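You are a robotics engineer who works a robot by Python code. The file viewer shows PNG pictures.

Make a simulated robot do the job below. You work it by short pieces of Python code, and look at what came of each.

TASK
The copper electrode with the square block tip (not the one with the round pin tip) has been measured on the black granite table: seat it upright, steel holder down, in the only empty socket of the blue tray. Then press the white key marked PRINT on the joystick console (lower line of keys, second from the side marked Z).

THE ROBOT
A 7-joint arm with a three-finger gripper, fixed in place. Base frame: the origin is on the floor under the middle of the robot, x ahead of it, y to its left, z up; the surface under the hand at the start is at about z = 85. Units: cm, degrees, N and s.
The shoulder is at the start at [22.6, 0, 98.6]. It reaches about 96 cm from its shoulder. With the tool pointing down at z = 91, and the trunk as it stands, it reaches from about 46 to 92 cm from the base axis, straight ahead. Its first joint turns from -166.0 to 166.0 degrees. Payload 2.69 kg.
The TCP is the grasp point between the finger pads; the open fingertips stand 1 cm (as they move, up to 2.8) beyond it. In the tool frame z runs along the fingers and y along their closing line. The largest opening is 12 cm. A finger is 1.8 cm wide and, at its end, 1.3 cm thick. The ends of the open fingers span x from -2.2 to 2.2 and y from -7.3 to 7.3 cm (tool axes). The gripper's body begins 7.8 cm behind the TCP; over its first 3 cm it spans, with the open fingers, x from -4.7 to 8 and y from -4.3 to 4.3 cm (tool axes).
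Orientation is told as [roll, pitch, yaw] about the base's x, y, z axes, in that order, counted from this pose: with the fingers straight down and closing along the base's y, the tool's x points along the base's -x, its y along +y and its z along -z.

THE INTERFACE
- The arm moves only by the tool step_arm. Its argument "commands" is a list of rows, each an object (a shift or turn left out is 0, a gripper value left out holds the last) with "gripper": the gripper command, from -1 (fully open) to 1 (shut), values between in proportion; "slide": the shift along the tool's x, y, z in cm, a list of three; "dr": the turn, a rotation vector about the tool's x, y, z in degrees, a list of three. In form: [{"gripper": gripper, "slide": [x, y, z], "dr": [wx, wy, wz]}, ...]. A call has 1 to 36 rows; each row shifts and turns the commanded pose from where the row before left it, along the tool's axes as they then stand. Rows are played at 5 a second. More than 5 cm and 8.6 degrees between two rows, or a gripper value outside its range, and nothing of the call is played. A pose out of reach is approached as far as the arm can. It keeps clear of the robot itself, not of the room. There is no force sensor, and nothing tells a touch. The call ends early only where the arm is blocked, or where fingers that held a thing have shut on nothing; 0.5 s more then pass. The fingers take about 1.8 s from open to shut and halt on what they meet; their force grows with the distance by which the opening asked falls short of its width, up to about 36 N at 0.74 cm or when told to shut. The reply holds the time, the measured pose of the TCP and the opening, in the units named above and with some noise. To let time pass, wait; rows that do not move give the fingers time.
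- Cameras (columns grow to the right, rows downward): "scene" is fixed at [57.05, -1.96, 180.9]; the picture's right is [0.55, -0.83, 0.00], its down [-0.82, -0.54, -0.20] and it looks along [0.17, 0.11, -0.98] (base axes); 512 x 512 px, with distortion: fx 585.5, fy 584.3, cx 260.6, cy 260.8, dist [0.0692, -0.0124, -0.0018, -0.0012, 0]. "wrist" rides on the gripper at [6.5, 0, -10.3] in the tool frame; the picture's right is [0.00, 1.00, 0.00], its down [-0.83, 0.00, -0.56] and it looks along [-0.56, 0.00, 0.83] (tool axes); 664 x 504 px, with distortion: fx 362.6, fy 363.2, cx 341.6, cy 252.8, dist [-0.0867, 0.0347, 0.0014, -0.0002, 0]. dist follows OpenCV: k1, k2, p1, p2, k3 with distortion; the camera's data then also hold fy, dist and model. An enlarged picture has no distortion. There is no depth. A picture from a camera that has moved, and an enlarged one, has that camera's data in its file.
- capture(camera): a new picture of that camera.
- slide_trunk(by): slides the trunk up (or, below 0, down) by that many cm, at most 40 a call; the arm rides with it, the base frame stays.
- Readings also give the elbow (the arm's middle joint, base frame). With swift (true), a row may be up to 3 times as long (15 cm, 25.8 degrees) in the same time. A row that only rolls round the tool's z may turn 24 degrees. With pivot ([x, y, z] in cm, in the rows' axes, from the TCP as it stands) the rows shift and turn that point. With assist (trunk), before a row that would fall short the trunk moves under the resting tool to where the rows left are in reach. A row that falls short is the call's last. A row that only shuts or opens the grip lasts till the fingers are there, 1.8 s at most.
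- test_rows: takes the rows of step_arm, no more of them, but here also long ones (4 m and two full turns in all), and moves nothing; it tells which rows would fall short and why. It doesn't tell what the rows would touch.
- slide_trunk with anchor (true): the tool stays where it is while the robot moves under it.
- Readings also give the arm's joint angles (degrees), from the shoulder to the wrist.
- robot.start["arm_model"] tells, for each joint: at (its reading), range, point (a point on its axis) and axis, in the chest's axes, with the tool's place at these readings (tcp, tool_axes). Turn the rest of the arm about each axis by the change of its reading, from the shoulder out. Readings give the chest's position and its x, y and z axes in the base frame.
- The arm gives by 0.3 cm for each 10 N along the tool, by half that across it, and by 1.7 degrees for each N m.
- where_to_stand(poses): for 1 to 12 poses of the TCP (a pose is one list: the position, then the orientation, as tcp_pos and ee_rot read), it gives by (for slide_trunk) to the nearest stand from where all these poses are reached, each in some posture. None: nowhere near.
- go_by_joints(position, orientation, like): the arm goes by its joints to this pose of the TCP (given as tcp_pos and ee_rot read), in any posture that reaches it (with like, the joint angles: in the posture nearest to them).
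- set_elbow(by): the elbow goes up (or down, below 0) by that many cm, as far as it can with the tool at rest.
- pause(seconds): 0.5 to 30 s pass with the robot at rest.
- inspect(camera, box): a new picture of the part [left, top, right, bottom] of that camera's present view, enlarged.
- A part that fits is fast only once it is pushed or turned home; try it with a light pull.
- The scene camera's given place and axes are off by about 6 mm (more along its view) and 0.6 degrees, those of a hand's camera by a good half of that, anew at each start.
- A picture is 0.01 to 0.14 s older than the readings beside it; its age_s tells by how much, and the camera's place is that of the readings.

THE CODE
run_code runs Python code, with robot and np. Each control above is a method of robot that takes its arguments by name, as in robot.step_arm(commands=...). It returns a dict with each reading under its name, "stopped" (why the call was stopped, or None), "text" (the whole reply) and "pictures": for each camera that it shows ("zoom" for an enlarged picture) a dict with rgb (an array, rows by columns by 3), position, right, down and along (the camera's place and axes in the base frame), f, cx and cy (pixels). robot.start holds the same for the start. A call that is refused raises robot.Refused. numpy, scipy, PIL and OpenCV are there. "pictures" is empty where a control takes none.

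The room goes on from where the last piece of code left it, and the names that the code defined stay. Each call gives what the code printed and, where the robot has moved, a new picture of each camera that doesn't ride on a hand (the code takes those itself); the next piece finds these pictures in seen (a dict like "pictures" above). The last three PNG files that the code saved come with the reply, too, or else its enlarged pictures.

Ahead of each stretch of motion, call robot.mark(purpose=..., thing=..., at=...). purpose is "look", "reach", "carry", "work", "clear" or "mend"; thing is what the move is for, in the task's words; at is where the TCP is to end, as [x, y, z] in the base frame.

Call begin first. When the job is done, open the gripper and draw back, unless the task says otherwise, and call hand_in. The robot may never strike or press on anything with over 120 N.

Request:
begin()

```text
The code runs in /workdir/runs/start0.
clock: 0.0
tcp_pos: [49.48, -3.75, 108.9]
ee_rot: [0.0, 0.0, -0.1]
width: 11.99
joint angles: [-68.5, 120.3, 45.5, 117.3, 40.3, 107.8, 110.3]
elbow: [35.74, 26.65, 118.84]
trunk travel left (down, up): [-56.3, 5.0]
chest position: [12.52, -0.17, 98.75]
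chest axes: [[1.0, -0.0002, 0.0], [0.0002, 1.0, 0.0], [0.0, 0.0, 1.0]]
at 0 s; pictures: scene
```

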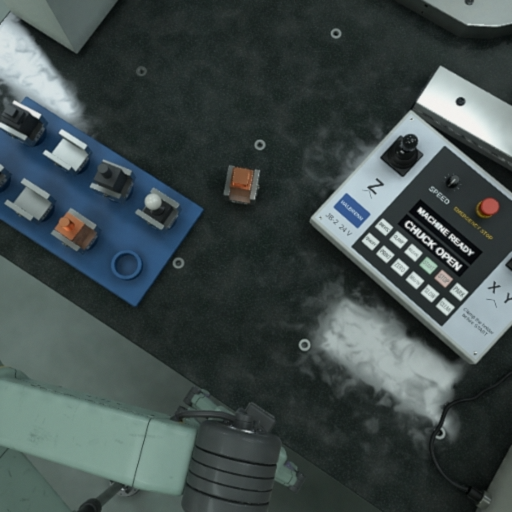

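```python
from PIL import Image
import cv2
print(robot.start.keys())
print(robot.start['arm_model'])
def save(p,name):
    Image.fromarray(np.asarray(p['rgb']).astype(np.uint8)).save(name)
Z={}
for n,b in dict(el=[200,145,285,230],sock=[40,180,170,310],keys=[350,200,480,330]).items():
    r=robot.inspect(camera='scene',box=b)
    Z[n]=r['pictures']['zoom']
    print({k:v for k,v in Z[n].items() if k!='rgb'},Z[n]['rgb'].shape)
    save(Z[n],n+'.png')
```

```text
dict_keys(['stopped', 'text', 'clock', 'tcp_pos', 'ee_rot', 'width', 'joint angles', 'elbow', 'trunk travel left (down, up)', 'chest position', 'chest axes', 'pictures', 'arm_model'])
{'at': [-68.5, 120.32, 45.53, 117.26, 40.33, 107.82, 110.32], 'range': [[-164.0, 164.0], [-66.0, 124.0], [-147.0, 147.0], [2.0, 147.0], [-164.0, 164.0], [-115.0, 115.0], [-172.0, 172.0]], 'point': [[10.0, 0.0, 10.0], [10.0, 0.0, 0.0], [13.42, 8.67, 5.45], [23.28, 26.83, 20.31], [28.93, 18.11, 26.4], [37.01, -3.75, 33.89], [37.01, -3.75, 26.89]], 'axis': [[0.0, 0.0, -1.0], [0.9304, -0.3665, 0.0], [0.3164, 0.8031, 0.5049], [0.7838, 0.0784, -0.616], [0.33, -0.8929, 0.3062], [0.938, 0.3467, 0.0002], [0.0003, -0.0001, -1.0]], 'slides': [False, False, False, False, False, False, False], 'tcp': [37.02, -3.76, 10.35], 'tool_axes': [[-1.0, 0.0006, -0.0003], [0.0006, 1.0, -0.0001], [0.0003, -0.0001, -1.0]]}
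{'position': array([ 57.05,  -1.96, 180.9 ]), 'right': array([ 0.5511, -0.8345,  0.    ]), 'down': array([-0.8177, -0.54  , -0.1992]), 'along': array([ 0.1662,  0.1098, -0.98  ]), 'f': 3531.1, 'cx': 365.0, 'cy': 697.3, 'age_s': 0.017} (512, 512, 3)
{'position': array([ 57.05,  -1.96, 180.9 ]), 'right': array([ 0.5511, -0.8345,  0.    ]), 'down': array([-0.8177, -0.54  , -0.1992]), 'along': array([ 0.1662,  0.1098, -0.98  ]), 'f': 2309.4, 'cx': 864.3, 'cy': 317.8, 'age_s': 0.017} (512, 512, 3)
{'position': array([ 57.05,  -1.96, 180.9 ]), 'right': array([ 0.5511, -0.8345,  0.    ]), 'down': array([-0.8177, -0.54  , -0.1992]), 'along': array([ 0.1662,  0.1098, -0.98  ]), 'f': 2305.0, 'cx': -348.2, 'cy': 239.2, 'age_s': 0.017} (512, 512, 3)
at 0 s; pictures: el.png, sock.png, keys.png
```

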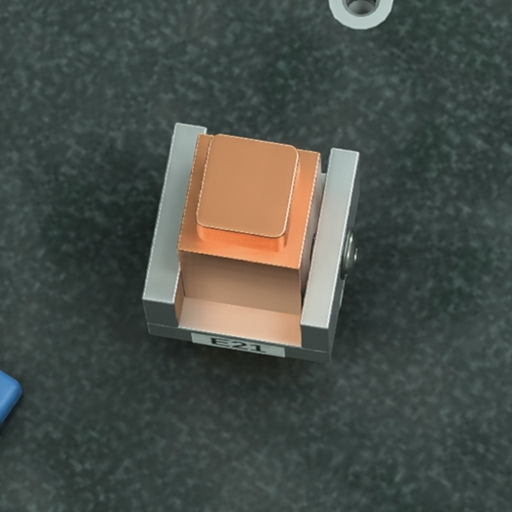

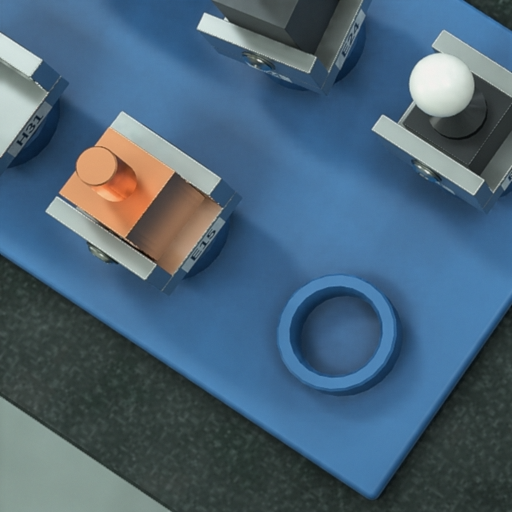

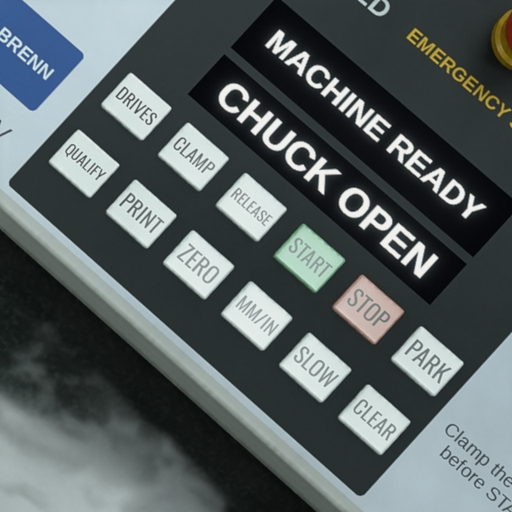

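```python
r=robot.capture(camera='wrist'); W0=r['pictures']['wrist']
print({k:v for k,v in W0.items() if k!='rgb'})
save(W0,'w0.png')
r=robot.capture(camera='scene'); S0=r['pictures']['scene']
print({k:v for k,v in S0.items() if k!='rgb'})
Image.fromarray(S0['rgb']).resize((1024,1024),Image.LANCZOS).save('s0.png')
```

```text
{'position': array([ 43.07,  -3.78, 119.4 ]), 'right': array([-3.e-03,  1.e+00, -4.e-04]), 'down': array([0.8308, 0.0027, 0.5566]), 'along': array([ 0.5566,  0.0013, -0.8308]), 'f': 362.6, 'cx': 341.6, 'cy': 252.8, 'fy': 363.2, 'dist': array([-0.0867,  0.0347,  0.0014, -0.0002,  0.    ]), 'model': 'radial', 'age_s': 0.025}
{'position': array([ 57.05,  -1.96, 180.9 ]), 'right': array([ 0.5511, -0.8345,  0.    ]), 'down': array([-0.8177, -0.54  , -0.1992]), 'along': array([ 0.1662,  0.1098, -0.98  ]), 'f': 585.5, 'cx': 260.6, 'cy': 260.8, 'fy': 584.3, 'dist': array([ 0.0692, -0.0124, -0.0018, -0.0012,  0.    ]), 'model': 'radial', 'age_s': 0.017}
at 0 s; pictures: w0.png, s0.png
```

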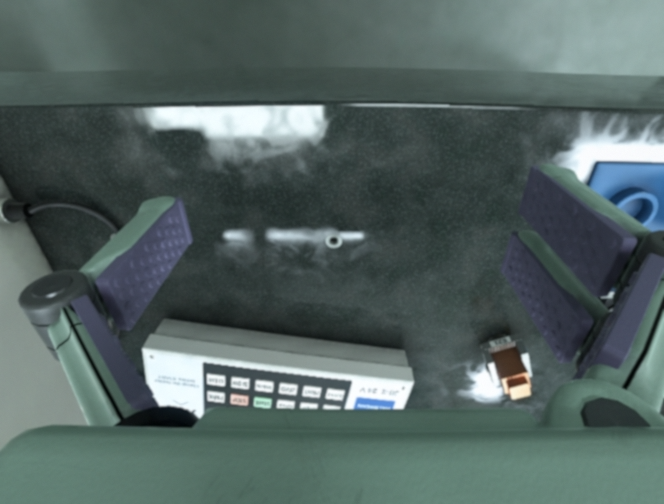

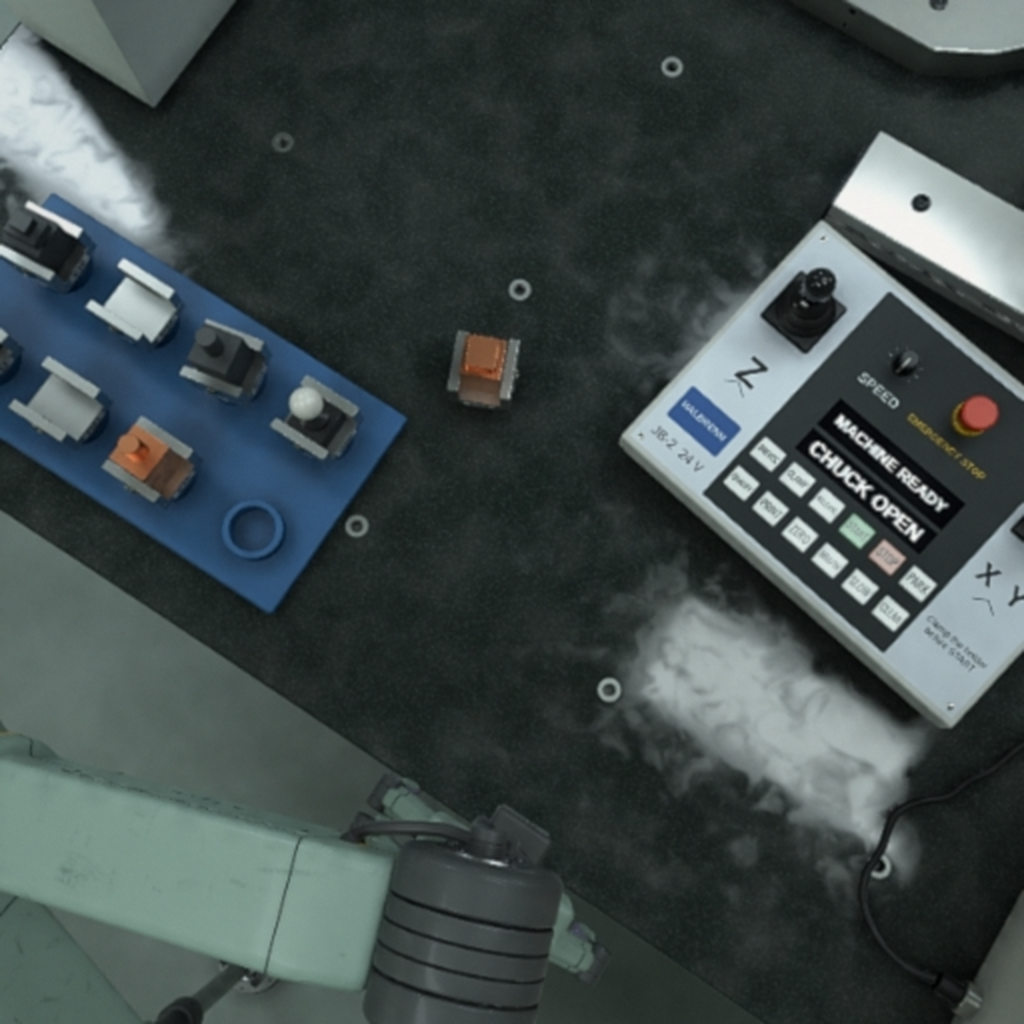

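```python
for n,b in dict(wel=[465,320,555,410],wsock=[574,150,664,240],wkeys=[260,340,370,420]).items():
    r=robot.inspect(camera='wrist',box=b)
    Z[n]=r['pictures']['zoom']
    print({k:v for k,v in Z[n].items() if k!='rgb'},Z[n]['rgb'].shape)
    save(Z[n],n+'.png')
```

```text
{'position': array([ 43.07,  -3.78, 119.4 ]), 'right': array([-3.e-03,  1.e+00, -4.e-04]), 'down': array([0.8308, 0.0027, 0.5566]), 'along': array([ 0.5566,  0.0013, -0.8308]), 'f': 1926.6, 'cx': -589.1, 'cy': -360.5, 'age_s': 0.025} (504, 664, 3)
{'position': array([ 43.07,  -3.78, 119.4 ]), 'right': array([-3.e-03,  1.e+00, -4.e-04]), 'down': array([0.8308, 0.0027, 0.5566]), 'along': array([ 0.5566,  0.0013, -0.8308]), 'f': 1917.7, 'cx': -1203.0, 'cy': 575.5, 'age_s': 0.025} (504, 664, 3)
{'position': array([ 43.07,  -3.78, 119.4 ]), 'right': array([-3.e-03,  1.e+00, -4.e-04]), 'down': array([0.8308, 0.0027, 0.5566]), 'along': array([ 0.5566,  0.0013, -0.8308]), 'f': 2146.8, 'cx': 492.6, 'cy': -510.2, 'age_s': 0.025} (504, 664, 3)
at 0 s; pictures: wel.png, wsock.png, wkeys.png
```

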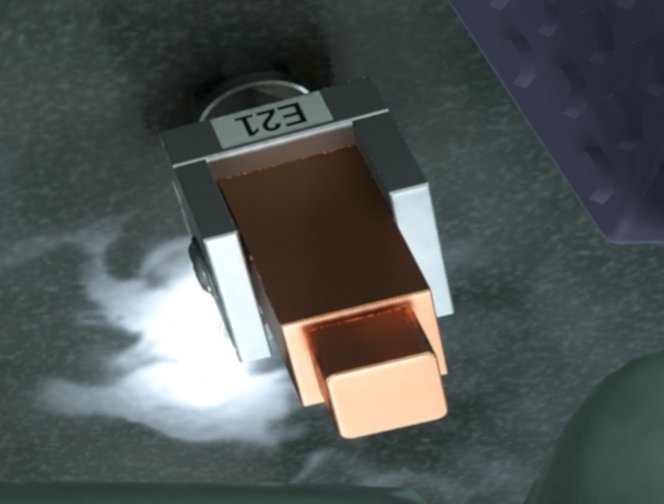

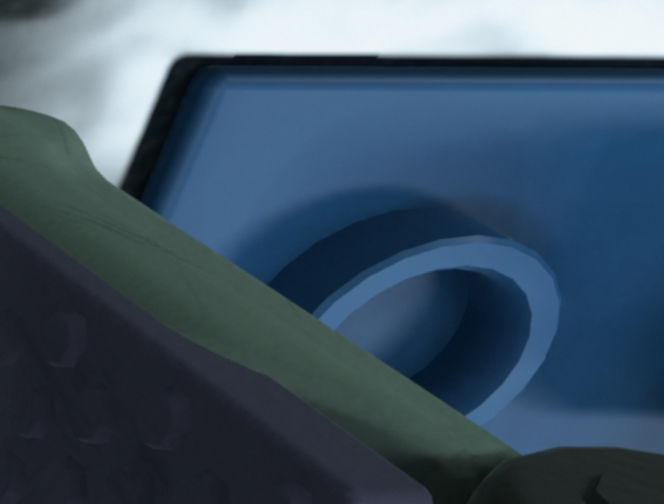

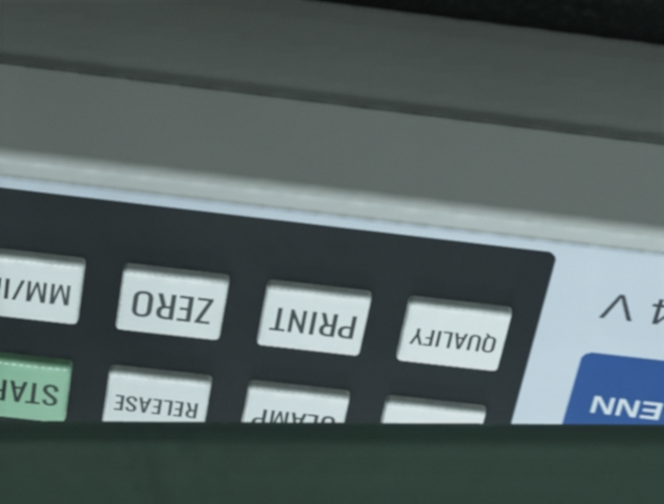

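```python
def ray(p,uv):
    u,v=uv
    if 'dist' in p:
        K=np.array([[p['f'],0,p['cx']],[0,p['fy'],p['cy']],[0,0,1]])
        x,y=cv2.undistortPoints(np.array([[[u,v]]],float),K,np.array(p['dist'],float))[0,0]
    else:
        x=(u-p['cx'])/p['f']; y=(v-p['cy'])/p['f']
    d=x*np.array(p['right'])+y*np.array(p['down'])+np.array(p['along'])
    return np.array(p['position'],float),d/np.linalg.norm(d)
def onz(p,uv,z):
    o,d=ray(p,uv); return o+d*(z-o[2])/d[2]
def tri(*obs):
    A=np.zeros((3,3));b=np.zeros(3);R=[]
    for p,uv in obs:
        o,d=ray(p,uv);M=np.eye(3)-np.outer(d,d);A+=M;b+=M@o;R.append((o,M))
    X=np.linalg.solve(A,b)
    return X.round(2),[round(float(np.linalg.norm(M@(X-o))),2) for o,M in R]
def proj(p,X):
    X=np.atleast_2d(X).astype(float)-p['position']
    c=np.stack([X@p['right'],X@p['down'],X@p['along']],1)
    if 'dist' in p:
        K=np.array([[p['f'],0,p['cx']],[0,p['fy'],p['cy']],[0,0,1]])
        return cv2.projectPoints(c,np.zeros(3),np.zeros(3),K,np.array(p['dist'],float))[0][:,0]
    return np.stack([p['f']*c[:,0]/c[:,2]+p['cx'],p['f']*c[:,1]/c[:,2]+p['cy']],1)
np.set_printoptions(precision=2,suppress=True)
pairs={'tip center':((247,186),(387,394)),
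'block near-left':((179,250),(430,290)),
'block near-right':((301,268),(281,325)),
'Lwall top near outer':((144,299),(427,184)),
'Lwall top near inner':((173,302),(391,191)),
'Lwall top far outer':((176,124),(453,313)),
'Rwall top near outer':((331,326),(204,238)),
'Rwall top near inner':((302,323),(236,233)),
'Rwall top far outer':((359,151),(242,361)),
'Rwall top far inner':((331,149),(270,356)),
'base near-left top':((147,322),(387,110)),
'base near-right top':((330,351),(172,165)),
'base near-left bot':((149,334),(370,78)),
'base near-right bot':((329,361),(161,133)),
}
for k,(a,b) in pairs.items(): print(k,tri((Z['el'],a),(Z['wel'],b)))
print('insert',tri((S0,(304.5,345)),(W0,(333.5,240.5))))
print('print',tri((Z['keys'],(141,213)),(Z['wkeys'],(314,322))))
print('zero',tri((Z['keys'],(198,264)),(Z['wkeys'],(172,306))))
print('qual',tri((Z['keys'],(85,163)),(Z['wkeys'],(454,338))))
print('sock',tri((Z['sock'],(337,333)),(Z['wsock'],(425,342))))
print('tray corner',tri((Z['sock'],(373,495)),(Z['wsock'],(205,72))))
```

```text
tip center (array([81.67, 18.28, 92.58]), [0.22, 0.22])
block near-left (array([79.49, 19.08, 91.44]), [0.25, 0.25])
block near-right (array([80.91, 16.13, 91.32]), [0.25, 0.25])
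Lwall top near outer (array([78.33, 19.56, 89.41]), [0.25, 0.25])
Lwall top near inner (array([78.72, 18.89, 89.29]), [0.25, 0.25])
Lwall top far outer (array([82.96, 21.6 , 89.43]), [0.21, 0.21])
Rwall top near outer (array([80.56, 14.99, 89.14]), [0.27, 0.27])
Rwall top near inner (array([80.17, 15.63, 89.31]), [0.24, 0.24])
Rwall top far outer (array([85.15, 17.05, 89.22]), [0.21, 0.21])
Rwall top far inner (array([84.75, 17.65, 89.35]), [0.17, 0.17])
base near-left top (array([78.37, 19.63, 87.12]), [0.23, 0.23])
base near-right top (array([80.53, 14.98, 86.94]), [0.23, 0.23])
base near-left bot (array([78.34, 19.62, 86.12]), [0.23, 0.23])
base near-right bot (array([80.53, 15.03, 85.91]), [0.24, 0.24])
insert (array([65.77, -4.8 , 82.92]), [0.12, 0.12])
print (array([84.02, -7.57, 90.75]), [0.03, 0.03])
zero (array([ 83.49, -10.58,  90.73]), [0.01, 0.01])
qual (array([84.53, -4.59, 90.78]), [0.08, 0.08])
sock (array([60.  , 26.9 , 86.55]), [0.52, 0.52])
tray corner (array([55.37, 22.09, 84.6 ]), [0.43, 0.43])
at 0 s; pictures: none, as the robot has not moved
```

```python
import time
def mosaic(cam,scale=4,region=None,n=None):
    Wd,Hd,f0,cx0,cy0=(664,504,362.6,341.6,252.8) if cam=='wrist' else (512,512,585.5,260.6,260.8)
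    l,t,r_,b=region or (0,0,Wd,Hd)
    tw,th=Wd/scale,Hd/scale
    nx=int(np.ceil((r_-l-tw)/(tw*0.85)))+1; ny=int(np.ceil((b-t-th)/(th*0.85)))+1
    m=30 if cam=='wrist' else 0
    F=f0*scale; CX=(cx0+m)*scale; CY=(cy0+m)*scale
    size=(int((Wd+2*m)*scale),int((Hd+2*m)*scale))
    acc=np.zeros((size[1],size[0],3),np.float32); wt=np.zeros((size[1],size[0]),np.float32)
    poses=[]
    for y in np.linspace(t,b-th,ny):
        for x in np.linspace(l,r_-tw,nx):
            p=robot.inspect(camera=cam,box=[int(round(x)),int(round(y)),int(round(x+tw)),int(round(y+th))])['pictures']['zoom']
            s=F/p['f']; M=np.array([[s,0,CX-s*p['cx']],[0,s,CY-s*p['cy']]])
            h,w=p['rgb'].shape[:2]
            ww=np.outer(np.minimum(np.arange(h),np.arange(h)[::-1]),np.minimum(np.arange(w),np.arange(w)[::-1])).astype(np.float32)
            w2=cv2.warpAffine(ww,M,size)
            acc+=cv2.warpAffine(p['rgb'].astype(np.float32),M,size)*w2[...,None]; wt+=w2
            poses.append(np.array([p[k] for k in('position','right','down','along')]))
    P=np.mean(poses,0)
    print(cam,len(poses),'tiles, pose spread',np.std(poses,0)[0])
    return dict(rgb=(acc/np.maximum(wt,1e-6)[...,None]).astype(np.uint8),position=P[0],right=P[1],down=P[2],along=P[3],f=F,cx=CX,cy=CY)
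t=time.time()
MS=mosaic('scene',5); MW0=mosaic('wrist',4)
print(time.time()-t)
Image.fromarray(MS['rgb']).resize((1280,1280),Image.LANCZOS).save('ms.png')
Image.fromarray(MW0['rgb']).resize((1448,1128),Image.LANCZOS).save('mw0.png')
```

```text
scene 36 tiles, pose spread [0. 0. 0.]
wrist 25 tiles, pose spread [0. 0. 0.]
57.94546318054199
at 0 s; pictures: ms.png, mw0.png
```

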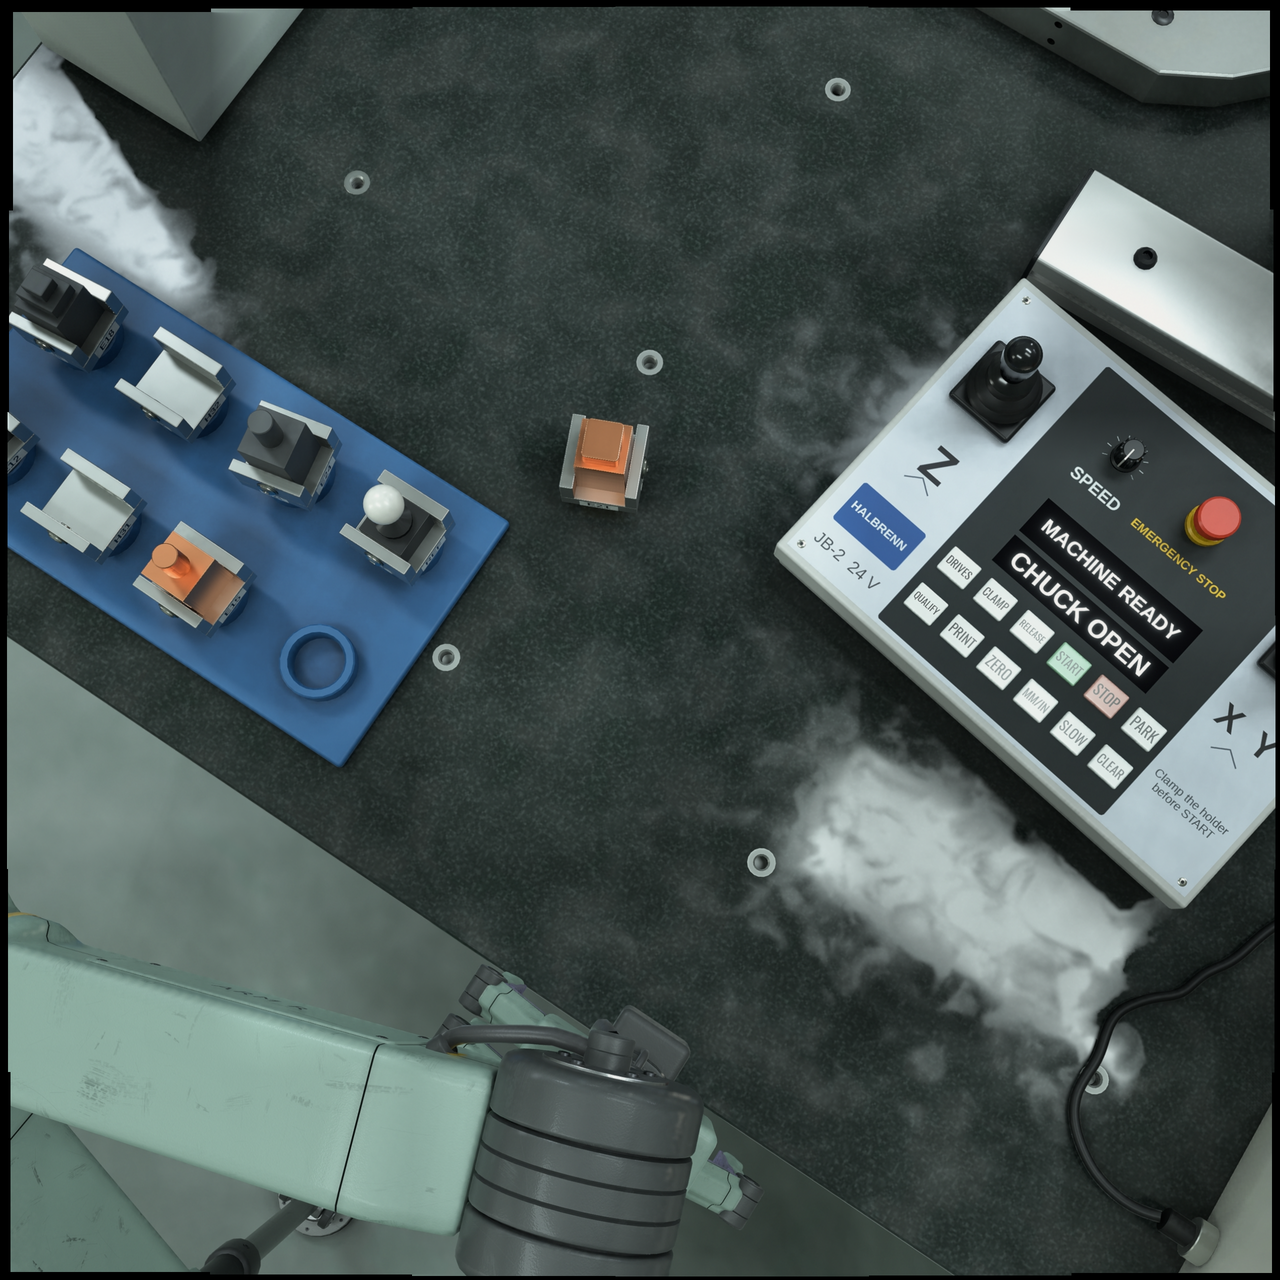

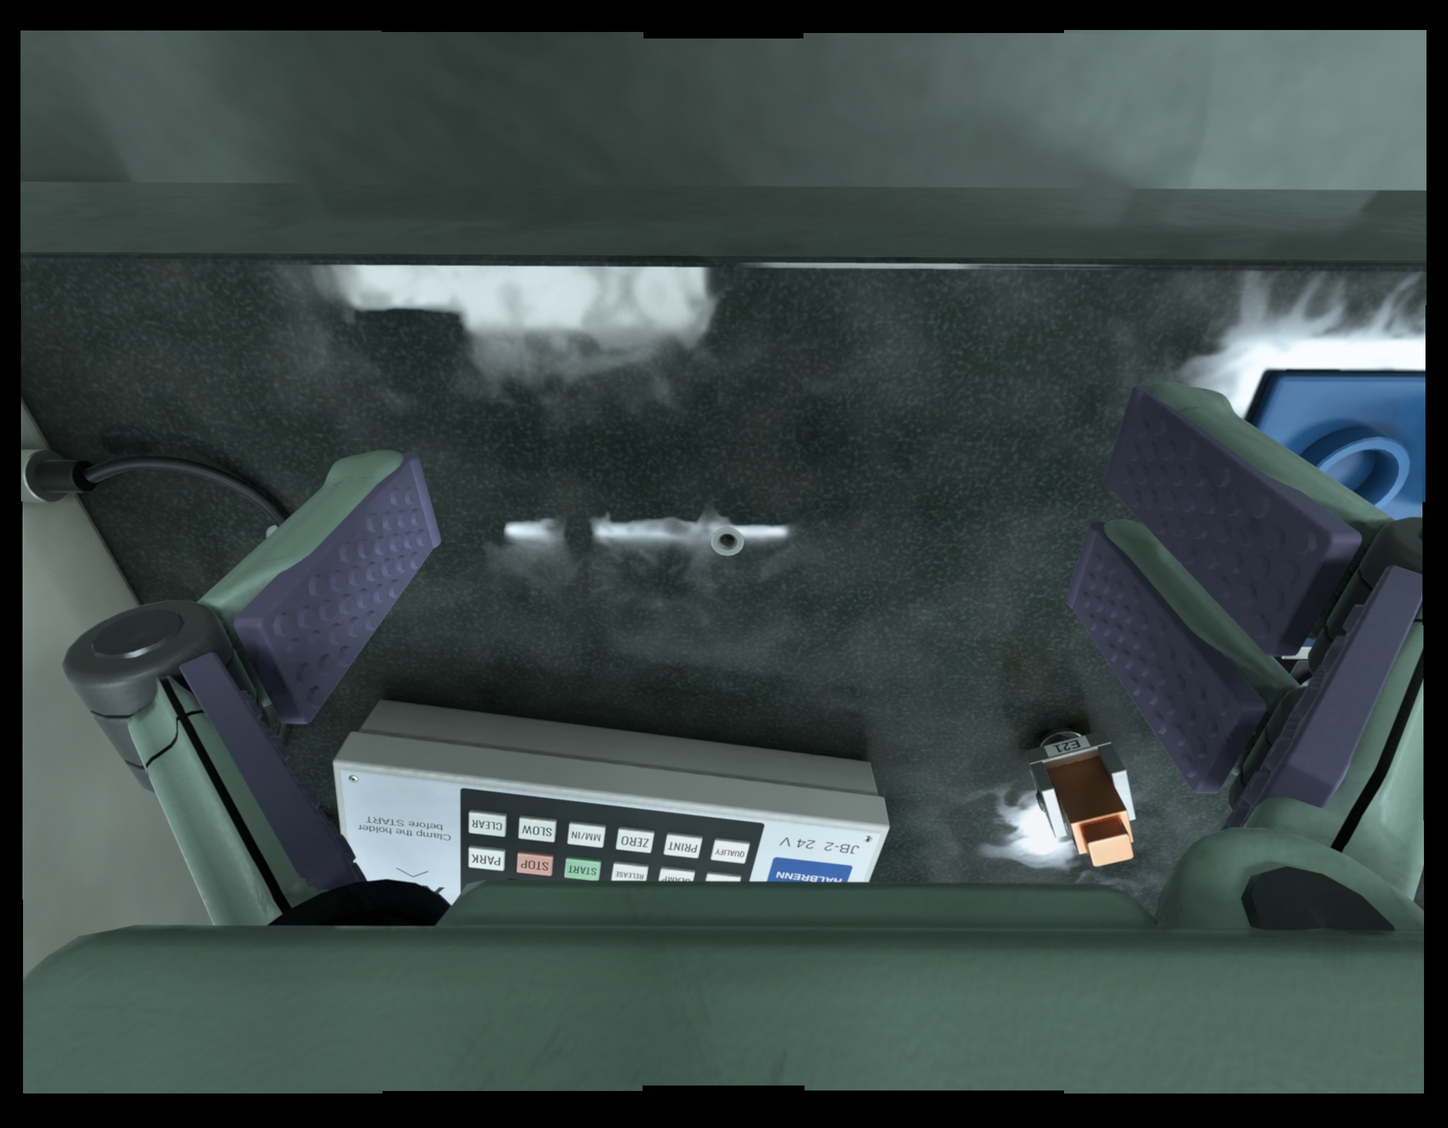

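```python
from scipy.spatial.transform import Rotation as Rot
from scipy.optimize import least_squares
for z in (83,84,85):
    print(z,[onz(MS,(2*u,2*v),z)[:2] for u,v in [(761.5,862.5),(446,657),(649.5,362),(357,182.5),(838,89.5),(1094,1080)]])
def rect(p,z,x0,x1,y0,y1,res=0.04):
    xs=np.arange(x0,x1,res); ys=np.arange(y0,y1,res)
    X,Y=np.meshgrid(xs,ys,indexing='ij')
    P=np.stack([X.ravel(),Y.ravel(),np.full(X.size,z)],1)
    uv=proj(p,P).reshape(*X.shape,2).astype(np.float32)
    uv[((P-p['position'])@p['along']).reshape(X.shape)<1]=-10
    return cv2.remap(p['rgb'],uv[...,0],uv[...,1],cv2.INTER_LINEAR)
def hp(im):
    g=np.log(cv2.cvtColor(im,cv2.COLOR_RGB2GRAY).astype(np.float32)+8)
    return np.clip(cv2.GaussianBlur(g,(0,0),1.2)-cv2.GaussianBlur(g,(0,0),5),-.15,.15)
def match(pa,pb,z,box,res=0.04,T=40,S=50,step=60,thr=0.55):
    x0,x1,y0,y1=box
    Ra=rect(pa,z,*box,res);Rb=rect(pb,z,*box,res)
    A=hp(Ra);B=hp(Rb);out=[]
    for i in range(T+S,A.shape[0]-T-S,step):
        for j in range(T+S,A.shape[1]-T-S,step):
            t=A[i-T:i+T+1,j-T:j+T+1]
            ta=Ra[i-T:i+T+1,j-T:j+T+1]
            if t.std()<1e-3 or ta.min()==0: continue
            c=cv2.matchTemplate(B[i-T-S:i+T+S+1,j-T-S:j+T+S+1],t,cv2.TM_CCOEFF_NORMED)
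            a,b=np.unravel_index(c.argmax(),c.shape)
            if c[a,b]<thr or min(a,b)==0 or max(a,b)==2*S: continue
            c2=c.copy();c2[max(a-5,0):a+6,max(b-5,0):b+6]=-1
            if c2.max()>0.55*c[a,b]: continue
            da=0.5*(c[a-1,b]-c[a+1,b])/(c[a-1,b]-2*c[a,b]+c[a+1,b]); db=0.5*(c[a,b-1]-c[a,b+1])/(c[a,b-1]-2*c[a,b]+c[a,b+1])
            Xa=np.array([x0+i*res,y0+j*res,z]); Xb=Xa+[(a+da-S)*res,(b+db-S)*res,0]
            out.append(np.r_[proj(pa,Xa)[0],proj(pb,Xb)[0],Xa[:2],(Xb-Xa)[:2],c[a,b]])
    return np.array(out)
m0=match(MS,MW0,83.5,(48,92,-35,30))
print(len(m0)); print(m0[::8,4:])
```

```text
83 [array([65.79, -4.93]), array([65.64, 20.51]), array([91.13, 20.72]), array([90.99, 46.23]), array([116.72,  20.9 ]), array([ 65.89, -30.28])]
84 [array([65.7, -4.9]), array([65.55, 20.28]), array([90.79, 20.49]), array([90.64, 45.73]), array([116.11,  20.67]), array([ 65.8 , -29.99])]
85 [array([65.61, -4.87]), array([65.46, 20.05]), array([90.44, 20.26]), array([90.3 , 45.24]), array([115.5 ,  20.44]), array([ 65.71, -29.7 ])]
149
[[ 54.   -29.    -0.82  -0.28   0.91]
 [ 54.     7.    -0.46   0.65   0.91]
 [ 56.4  -24.2   -0.71  -0.17   0.9 ]
 [ 56.4   -5.    -0.52   0.31   0.89]
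 [ 56.4   14.2   -0.34   0.81   0.72]
 [ 58.8  -14.6   -0.56   0.05   0.93]
 [ 58.8    4.6   -0.37   0.54   0.91]
 [ 61.2  -14.6   -0.52   0.03   0.77]
 [ 61.2    4.6   -0.32   0.51   0.93]
 [ 63.6    7.    -0.24   0.55   0.93]
 [ 66.     9.4   -0.17   0.57   0.94]
 [ 68.4    7.    -0.15   0.5    0.93]
 [ 70.8    7.    -0.1    0.46   0.92]
 [ 73.2    7.    -0.06   0.44   0.92]
 [ 75.6    4.6   -0.03   0.36   0.92]
 [ 78.    -2.6   -0.07   0.18   0.76]
 [ 78.    16.6    0.13   0.59   0.9 ]
 [ 80.4   11.8    0.11   0.46   0.92]
 [ 85.2   14.2    0.2    0.44   0.89]]
at 0 s; pictures: none, as the robot has not moved
```

```python
def adj(p,d):
    Rm=np.stack([p['right'],p['down'],p['along']],1)
    U,_,Vt=np.linalg.svd(Rm);Rm=U@Vt
    q=dict(p);q['position']=p['position']+Rm@d[:3]
    R2=Rm@Rot.from_rotvec(np.radians(d[3:6])).as_matrix()
    q['right'],q['down'],q['along']=R2.T
    return q
def onzv(p,uv,z):
    d=np.outer((uv[:,0]-p['cx'])/p['f'],p['right'])+np.outer((uv[:,1]-p['cy'])/p['f'],p['down'])+p['along']
    return p['position']+d*((z-p['position'][2])/d[:,2])[:,None]
def bundle(views,extra=None):
    n=len(views)
    def res(x):
        s=adj(MS,x[:6]);r=[x[:6]/[.4,.4,.7,.4,.4,.4],x[6:12]/[.2,.2,.35,.25,.25,.25],[(x[12]-85)/1.5]]
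        for k,(w,m) in enumerate(views):
            e=x[13+6*k:19+6*k]
            ww=adj(adj(w,e),x[6:12])
            r.append(((onzv(s,m[:,:2],x[12])-onzv(ww,m[:,2:4],x[12]))[:,:2]/0.02).ravel())
            r.append(e/[.04,.04,.04,.08,.08,.08])
        if extra: r.append(extra(x))
        return np.concatenate(r)
    x0=np.zeros(13+6*n);x0[12]=84
    s=least_squares(res,x0,loss='soft_l1',f_scale=2)
    sd=np.sqrt(np.diag(np.linalg.inv(s.jac.T@s.jac)))
    print('scene',s.x[:6],sd[:6],'\nwrist',s.x[6:12],sd[6:12],'\nz',s.x[12],sd[12],'rms',np.sqrt(np.mean(s.fun**2)));print(s.x[13:].reshape(-1,6))
    return s.x
X=bundle([(MW0,m0)])
for k,(a,b) in pairs.items(): print(k,tri((adj(Z['el'],X[:6]),a),(adj(Z['wel'],X[6:12]+X[13:19]),b)))
R0=np.diag([-1.,1,-1])
def Rof(rpy): return Rot.from_euler('xyz',rpy,degrees=True).as_matrix()@R0
def gw(w): return float(np.clip(1-w/6,-1,1))
def mkrows(p0,r0,poses):
    rows=[];p=np.array(p0,float);R=Rof(r0)
    for q,rpy,g in poses:
        R2=Rof(rpy)
        row=dict(slide=(R.T@(np.array(q)-p)).tolist(),dr=Rot.from_matrix(R.T@R2).as_rotvec(degrees=True).tolist())
        if g is not None: row['gripper']=float(g)
        rows.append(row);p=np.array(q,float);R=R2
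    return rows
from math import comb
def bez(P,n,ease=True):
    P=np.array(P,float);m=len(P)-1;t=np.linspace(0,1,400)
    C=sum(comb(m,i)*((1-t)**(m-i)*t**i)[:,None]*P[i] for i in range(m+1))
    L=np.r_[0,np.cumsum(np.linalg.norm(np.diff(C,axis=0),axis=1))];L/=L[-1]
    u=np.arange(1,n+1)/n;s=(1-np.cos(np.pi*u))/2 if ease else u
    return np.stack([np.interp(s,L,C[:,k]) for k in range(3)],1),s
print(robot.where_to_stand(poses=[[81,18,100,0,0,24],[81,18,90,0,0,24],[60,26.6,92,0,0,0],[83.5,-7.6,94,0,0,-10]])['text'])
p0=np.array(robot.start['tcp_pos']);r0=np.array(robot.start['ee_rot'])
pts,s=bez([p0,[78,16,108],[81,18,100]],14)
r1=np.array([0,0,24.])
rows=mkrows(p0,r0,[(q,r0+(r1-r0)*k,gw(12-3.5*k)) for q,k in zip(pts,s)])
print(robot.test_rows(commands=rows+[dict(slide=[0,0,10])])['text'])
```

```text
scene [-0.49 -0.12  0.16 -0.47  0.02  0.4 ] [0.27 0.31 0.62 0.16 0.13 0.23] 
wrist [-0.11  0.03  0.04 -0.21 -0.03 -0.14] [0.2  0.19 0.31 0.09 0.14 0.19] 
z 85.02635342342522 0.5169388748679523 rms 0.2579641676260073
[[-0.    0.    0.   -0.02 -0.   -0.01]]
tip center (array([80.79, 17.85, 93.32]), [0.02, 0.02])
block near-left (array([78.65, 18.63, 92.2 ]), [0.03, 0.03])
block near-right (array([79.99, 15.71, 92.13]), [0.05, 0.05])
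Lwall top near outer (array([77.49, 19.09, 90.23]), [0.02, 0.02])
Lwall top near inner (array([77.87, 18.43, 90.12]), [0.03, 0.03])
Lwall top far outer (array([82.05, 21.09, 90.24]), [0.01, 0.01])
Rwall top near outer (array([79.61, 14.57, 90.07]), [0.07, 0.07])
Rwall top near inner (array([79.23, 15.21, 90.21]), [0.03, 0.03])
Rwall top far outer (array([84.13, 16.58, 90.11]), [0.04, 0.04])
Rwall top far inner (array([83.75, 17.18, 90.23]), [0.01, 0.01])
base near-left top (array([77.51, 19.14, 88.02]), [0.0, 0.0])
base near-right top (array([79.55, 14.54, 87.95]), [0.03, 0.03])
base near-left bot (array([77.46, 19.12, 87.06]), [0.0, 0.0])
base near-right bot (array([79.53, 14.58, 86.97]), [0.03, 0.03])
by: 0.0
every row is in reach
at 0 s; pictures: scene
```

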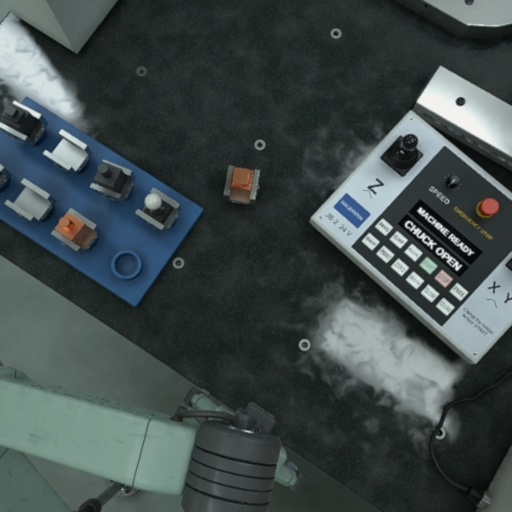

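```python
p0=np.array([49.53,-3.78,109.0]); r0=np.array([0,0,0.0])
p1=np.array([80.8,17.83,99.0]); r1=np.array([0,0,23.8])
pts,s=bez([p0,[79,16.6,108],p1],14)
rows=mkrows(p0,r0,[(q,r0+(r1-r0)*k,gw(12-3.5*k)) for q,k in zip(pts,s)])
robot.mark(purpose='reach',thing='copper electrode with the square block tip',at=[80.8,17.8,90.2])
r=robot.step_arm(commands=rows);print(r['text'])
cp,cr=p1.copy(),r1.copy()
MW1=mosaic('wrist',4,(0,0,664,430))
print({k:v for k,v in MW1.items() if k!='rgb'})
Image.fromarray(MW1['rgb']).resize((1448,1128),Image.LANCZOS).save('mw1.png')
```

```text
clock: 3.2
tcp_pos: [80.81, 17.66, 98.87]
ee_rot: [0.2, -0.1, 23.7]
width: 8.52
joint angles: [-49.9, 108.9, 79.7, 62.0, 77.6, 107.5, 140.6]
elbow: [47.08, 23.71, 110.96]
joints allow a turn about the tool's z of: [30.0, -310.0]
trunk travel left (down, up): [-56.3, 5.0]
chest position: [12.57, -0.06, 98.84]
chest axes: [[1.0, 0.0, -0.0001], [0.0, 1.0, 0.0], [0.0001, 0.0, 1.0]]
wrist 20 tiles, pose spread [0. 0. 0.]
{'position': array([ 74.78,  15.05, 109.38]), 'right': array([-0.41,  0.91,  0.  ]), 'down': array([0.76, 0.34, 0.56]), 'along': array([ 0.51,  0.23, -0.83]), 'f': 1450.4, 'cx': 1486.4, 'cy': 1131.2}
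at 3 s; pictures: scene, mw1.png
```

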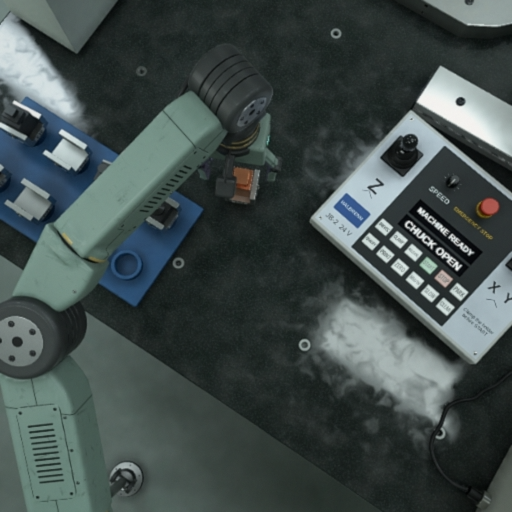

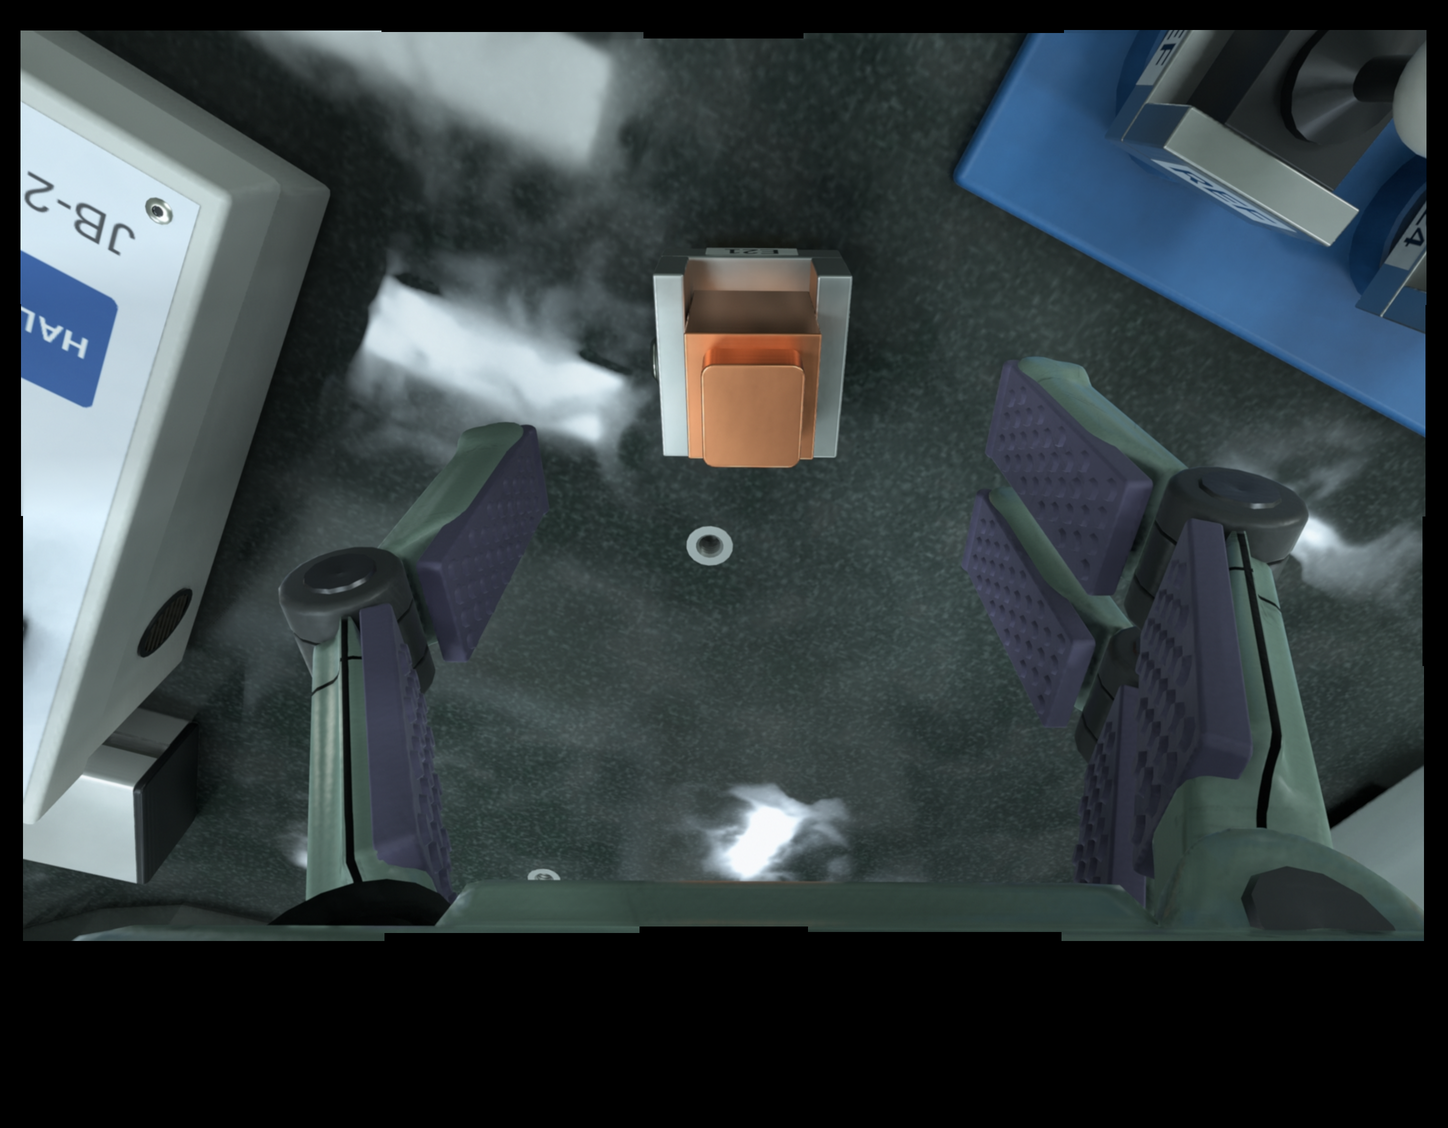

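```python
m1=match(MS,MW1,85,(72,120,0,42),step=70)
print(len(m1))
X=bundle([(MW0,m0),(MW1,m1)])
def Wc(w,k): return adj(adj(w,X[13+6*k:19+6*k]),X[6:12])
p3={'tip center':(753,417),'block near-left':(821,335),'block near-right':(685,334),'Lwall top near outer':(852,276),'Lwall top near inner':(818,276),'Lwall top far outer':(836,457),'Rwall top near outer':(654,275),'Rwall top near inner':(684,275),'Rwall top far outer':(663,455),'base near-left bot':(839,251),'base near-right bot':(665,249)}
for k,(a,b) in pairs.items():
    if k in p3: print(k,tri((adj(Z['el'],X[:6]),a),(Wc(Z['wel'],0),b),(Wc(MW1,1),2*np.array(p3[k])+.5)))
print('screw',tri((adj(Z['el'],X[:6]),(352,255)),(Wc(Z['wel'],0),(197,265))))
# fingers in tool frame
def toolcam(p): 
    q=dict(p);q.update(position=np.array([6.5,0,-10.3]),right=np.array([0,1.,0]),down=np.array([-.8308,0,-.5566]),along=np.array([-.5566,0,.8308]));return adj(q,X[6:12])
def ony(p,uv,y):
    o,d=ray(p,uv);return o+d*(y-o[1])/d[1]
T=toolcam(MW1)
for w,L,Rr in [(12,[(416,453),(440,543),(262,620),(309,722)],[(1137,387),(1104,483),(1091,524),(1067,603)]),(8.52,[(536,428),(548,503),(441,560),(468,659)],[(1005,362),(986,452),(977,494),(961,566)])]:
    print(w,[ony(T,2*np.array(u),-w/2) for u in L],[ony(T,2*np.array(u),w/2) for u in Rr])
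```

```text
86
scene [-0.46 -0.29  0.04 -0.54  0.06  0.43] [0.23 0.21 0.3  0.08 0.08 0.13] 
wrist [-0.15  0.02  0.08 -0.21 -0.09 -0.11] [0.19 0.17 0.29 0.06 0.1  0.12] 
z 84.84489735846118 0.2970506856994365 rms 0.25573557038002176
[[-0.01 -0.01  0.01 -0.01  0.02 -0.02]
 [ 0.    0.01 -0.01 -0.01 -0.03  0.01]]
tip center (array([80.94, 17.86, 93.15]), [0.03, 0.01, 0.02])
block near-left (array([78.82, 18.67, 92.02]), [0.05, 0.02, 0.04])
block near-right (array([80.15, 15.72, 91.96]), [0.06, 0.03, 0.03])
Lwall top near outer (array([77.64, 19.12, 90.05]), [0.04, 0.0, 0.04])
Lwall top near inner (array([78.  , 18.41, 89.96]), [0.02, 0.03, 0.02])
Lwall top far outer (array([82.23, 21.12, 90.06]), [0.03, 0.01, 0.04])
Rwall top near outer (array([79.72, 14.56, 89.91]), [0.09, 0.05, 0.04])
Rwall top near inner (array([79.38, 15.23, 90.02]), [0.06, 0.01, 0.06])
Rwall top far outer (array([84.28, 16.56, 89.96]), [0.03, 0.04, 0.02])
base near-left bot (array([77.63, 19.15, 86.85]), [0.03, 0.01, 0.04])
base near-right bot (array([79.66, 14.56, 86.8 ]), [0.04, 0.03, 0.01])
screw (array([82.02, 15.31, 88.87]), [0.02, 0.02])
12 [array([ 0.87, -6.  ,  1.57]), array([-1.01, -6.  ,  1.54]), array([ 0.96, -6.  , -3.34]), array([-0.77, -6.  , -3.35])] [array([2.4 , 6.  , 0.75]), array([0.67, 6.  , 0.83]), array([-0.14,  6.  ,  0.83]), array([-1.88,  6.  ,  0.81])]
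8.52 [array([ 0.68, -4.26,  3.11]), array([-0.98, -4.26,  3.06]), array([ 0.99, -4.26, -2.07]), array([-0.76, -4.26, -2.08])] [array([2.43, 4.26, 1.86]), array([0.75, 4.26, 1.89]), array([-0.12,  4.26,  1.91]), array([-1.82,  4.26,  1.98])]
at 3 s; pictures: none, as the robot has not moved
```

```python
def crop(p,box,name,s=2,pts=None):
    l,t,r_,b=[int(v) for v in box]
    im=cv2.resize(p['rgb'][t:b,l:r_],None,fx=s,fy=s,interpolation=cv2.INTER_CUBIC)
    if pts is not None:
        for u,v in pts: cv2.circle(im,(int(round((u-l+.5)*s-.5)),int(round((v-t+.5)*s-.5))),1,(255,0,0),-1)
    Image.fromarray(im).save(name)
TC=dict(MW1);TC.update(position=np.array([6.5,0,-10.3]),right=np.array([0,1.,0]),down=np.array([-.8308,0,-.5566]),along=np.array([-.5566,0,.8308]))
for W_,tp,tr in[(MW0,robot.start['tcp_pos'],robot.start['ee_rot']),(MW1,r['tcp_pos'],r['ee_rot'])]:
    print(Rof(tr).T@(W_['position']-tp),np.round(Rof(tr).T@W_['along'],4).tolist())
FO=[(12,[(416,453),(440,543)],[(1137,387),(1104,483),(1091,524),(1067,603)]),(8.52,[(536,428),(548,503)],[(1005,362),(986,452),(977,494),(961,566)])]
def fing(x):
    T=adj(TC,x[6:12]);o=[]
    for w,L,Rr in FO:
        a=np.mean([ony(T,2*np.array(u)+.5,-w/2) for u in L],0);b=np.mean([ony(T,2*np.array(u)+.5,w/2) for u in Rr],0)
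        o+=[a[0]/.15,b[0]/.15,(a[2]-b[2])/.2]
        if w==12:o.append(((a[2]+b[2])/2-1)/.25)
    return np.array(o)
X=bundle([(MW0,m0),(MW1,m1)],fing);print(fing(X))
E={}
for k,(a,b) in pairs.items():
    if k in p3:
        E[k],e=tri((adj(Z['el'],X[:6]),a),(Wc(Z['wel'],0),b),(Wc(MW1,1),2*np.array(p3[k])+.5));print(k,E[k],e)
print(np.mean([E[k] for k in E if 'outer' in k],0))
T=toolcam(MW1)
for w,L,Rr in FO: print(w,[ony(T,2*np.array(u),-w/2) for u in L],[ony(T,2*np.array(u),w/2) for u in Rr])
print('sock',tri((adj(Z['sock'],X[:6]),(337,333)),(Wc(Z['wsock'],0),(425,342))))
```

```text
[  6.41  -0.04 -10.5 ] [-0.5566, 0.0023, 0.8308]
[  6.55   0.07 -10.52] [-0.5558, 0.0012, 0.8313]
scene [-0.26 -0.3  -0.15 -0.53  0.07  0.42] [0.14 0.15 0.21 0.08 0.08 0.09] 
wrist [-0.34  0.12  0.08 -0.21 -0.09 -0.12] [0.03 0.11 0.16 0.06 0.08 0.09] 
z 84.83581027799997 0.19395508743720224 rms 0.2622755690085188
[[-0.01 -0.    0.01 -0.01  0.03 -0.02]
 [ 0.    0.   -0.01 -0.   -0.03  0.01]]
[ 0.3  -0.05  0.2   0.42  0.4  -0.23  0.32]
tip center [81.11 17.73 93.16] [0.03, 0.01, 0.02]
block near-left [78.97 18.53 92.02] [0.05, 0.02, 0.04]
block near-right [80.31 15.58 91.96] [0.06, 0.03, 0.03]
Lwall top near outer [77.8  18.99 90.05] [0.04, 0.0, 0.04]
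Lwall top near inner [78.16 18.28 89.97] [0.02, 0.03, 0.02]
Lwall top far outer [82.39 20.99 90.06] [0.03, 0.01, 0.04]
Rwall top near outer [79.88 14.42 89.91] [0.09, 0.05, 0.04]
Rwall top near inner [79.53 15.08 90.03] [0.06, 0.01, 0.06]
Rwall top far outer [84.45 16.42 89.96] [0.03, 0.04, 0.02]
base near-left bot [77.78 19.02 86.84] [0.03, 0.01, 0.04]
base near-right bot [79.82 14.42 86.8 ] [0.04, 0.03, 0.01]
[81.13 17.7  89.99]
12 [array([ 0.96, -6.  ,  1.13]), array([-0.85, -6.  ,  1.1 ])] [array([2.2 , 6.  , 1.04]), array([0.41, 6.  , 1.12]), array([-0.43,  6.  ,  1.13]), array([-2.22,  6.  ,  1.1 ])]
8.52 [array([ 0.86, -4.26,  2.44]), array([-0.72, -4.26,  2.39])] [array([2.17, 4.26, 2.34]), array([0.43, 4.26, 2.36]), array([-0.49,  4.26,  2.38]), array([-2.26,  4.26,  2.45])]
sock (array([59.82, 26.49, 86.83]), [0.16, 0.16])
at 3 s; pictures: none, as the robot has not moved
```

```python
cp=np.array([80.78,17.67,98.95]);cr=np.array([0,0,23.8])
p1=np.array([81.13,17.70,90.25])
pts,s=bez([cp,[81.13,17.7,96],p1],6)
rows=mkrows(cp,cr,[(q,cr,gw(8.5-1.5*k)) for q,k in zip(pts,s)])+[dict(gripper=1.0)]
robot.mark(purpose='reach',thing='copper electrode with the square block tip',at=p1.tolist())
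r=robot.step_arm(commands=rows);print(r['text']);cp=p1.copy()
rG=r
MW2=mosaic('wrist',4,(0,0,664,430))
print({k:v for k,v in MW2.items() if k!='rgb'})
Image.fromarray(MW2['rgb']).resize((1448,1128),Image.LANCZOS).save('mw2.png')
```

```text
clock: 6.0
tcp_pos: [81.28, 17.98, 90.38]
ee_rot: [0.1, -0.2, 23.8]
width: 5.05
joint angles: [-52.7, 102.1, 83.1, 69.9, 81.0, 100.5, 137.6]
elbow: [46.43, 25.82, 106.62]
joints allow a turn about the tool's z of: [30.0, -320.0]
trunk travel left (down, up): [-56.3, 5.0]
chest position: [12.57, -0.06, 98.84]
chest axes: [[1.0, 0.0, 0.0], [0.0, 1.0, 0.0], [0.0, 0.0, 1.0]]
wrist 20 tiles, pose spread [0. 0. 0.]
{'position': array([ 75.25,  15.17, 100.58]), 'right': array([-0.41,  0.91,  0.  ]), 'down': array([0.76, 0.34, 0.56]), 'along': array([ 0.51,  0.23, -0.83]), 'f': 1450.4, 'cx': 1486.4, 'cy': 1131.2}
at 6 s; pictures: scene, mw2.png
```

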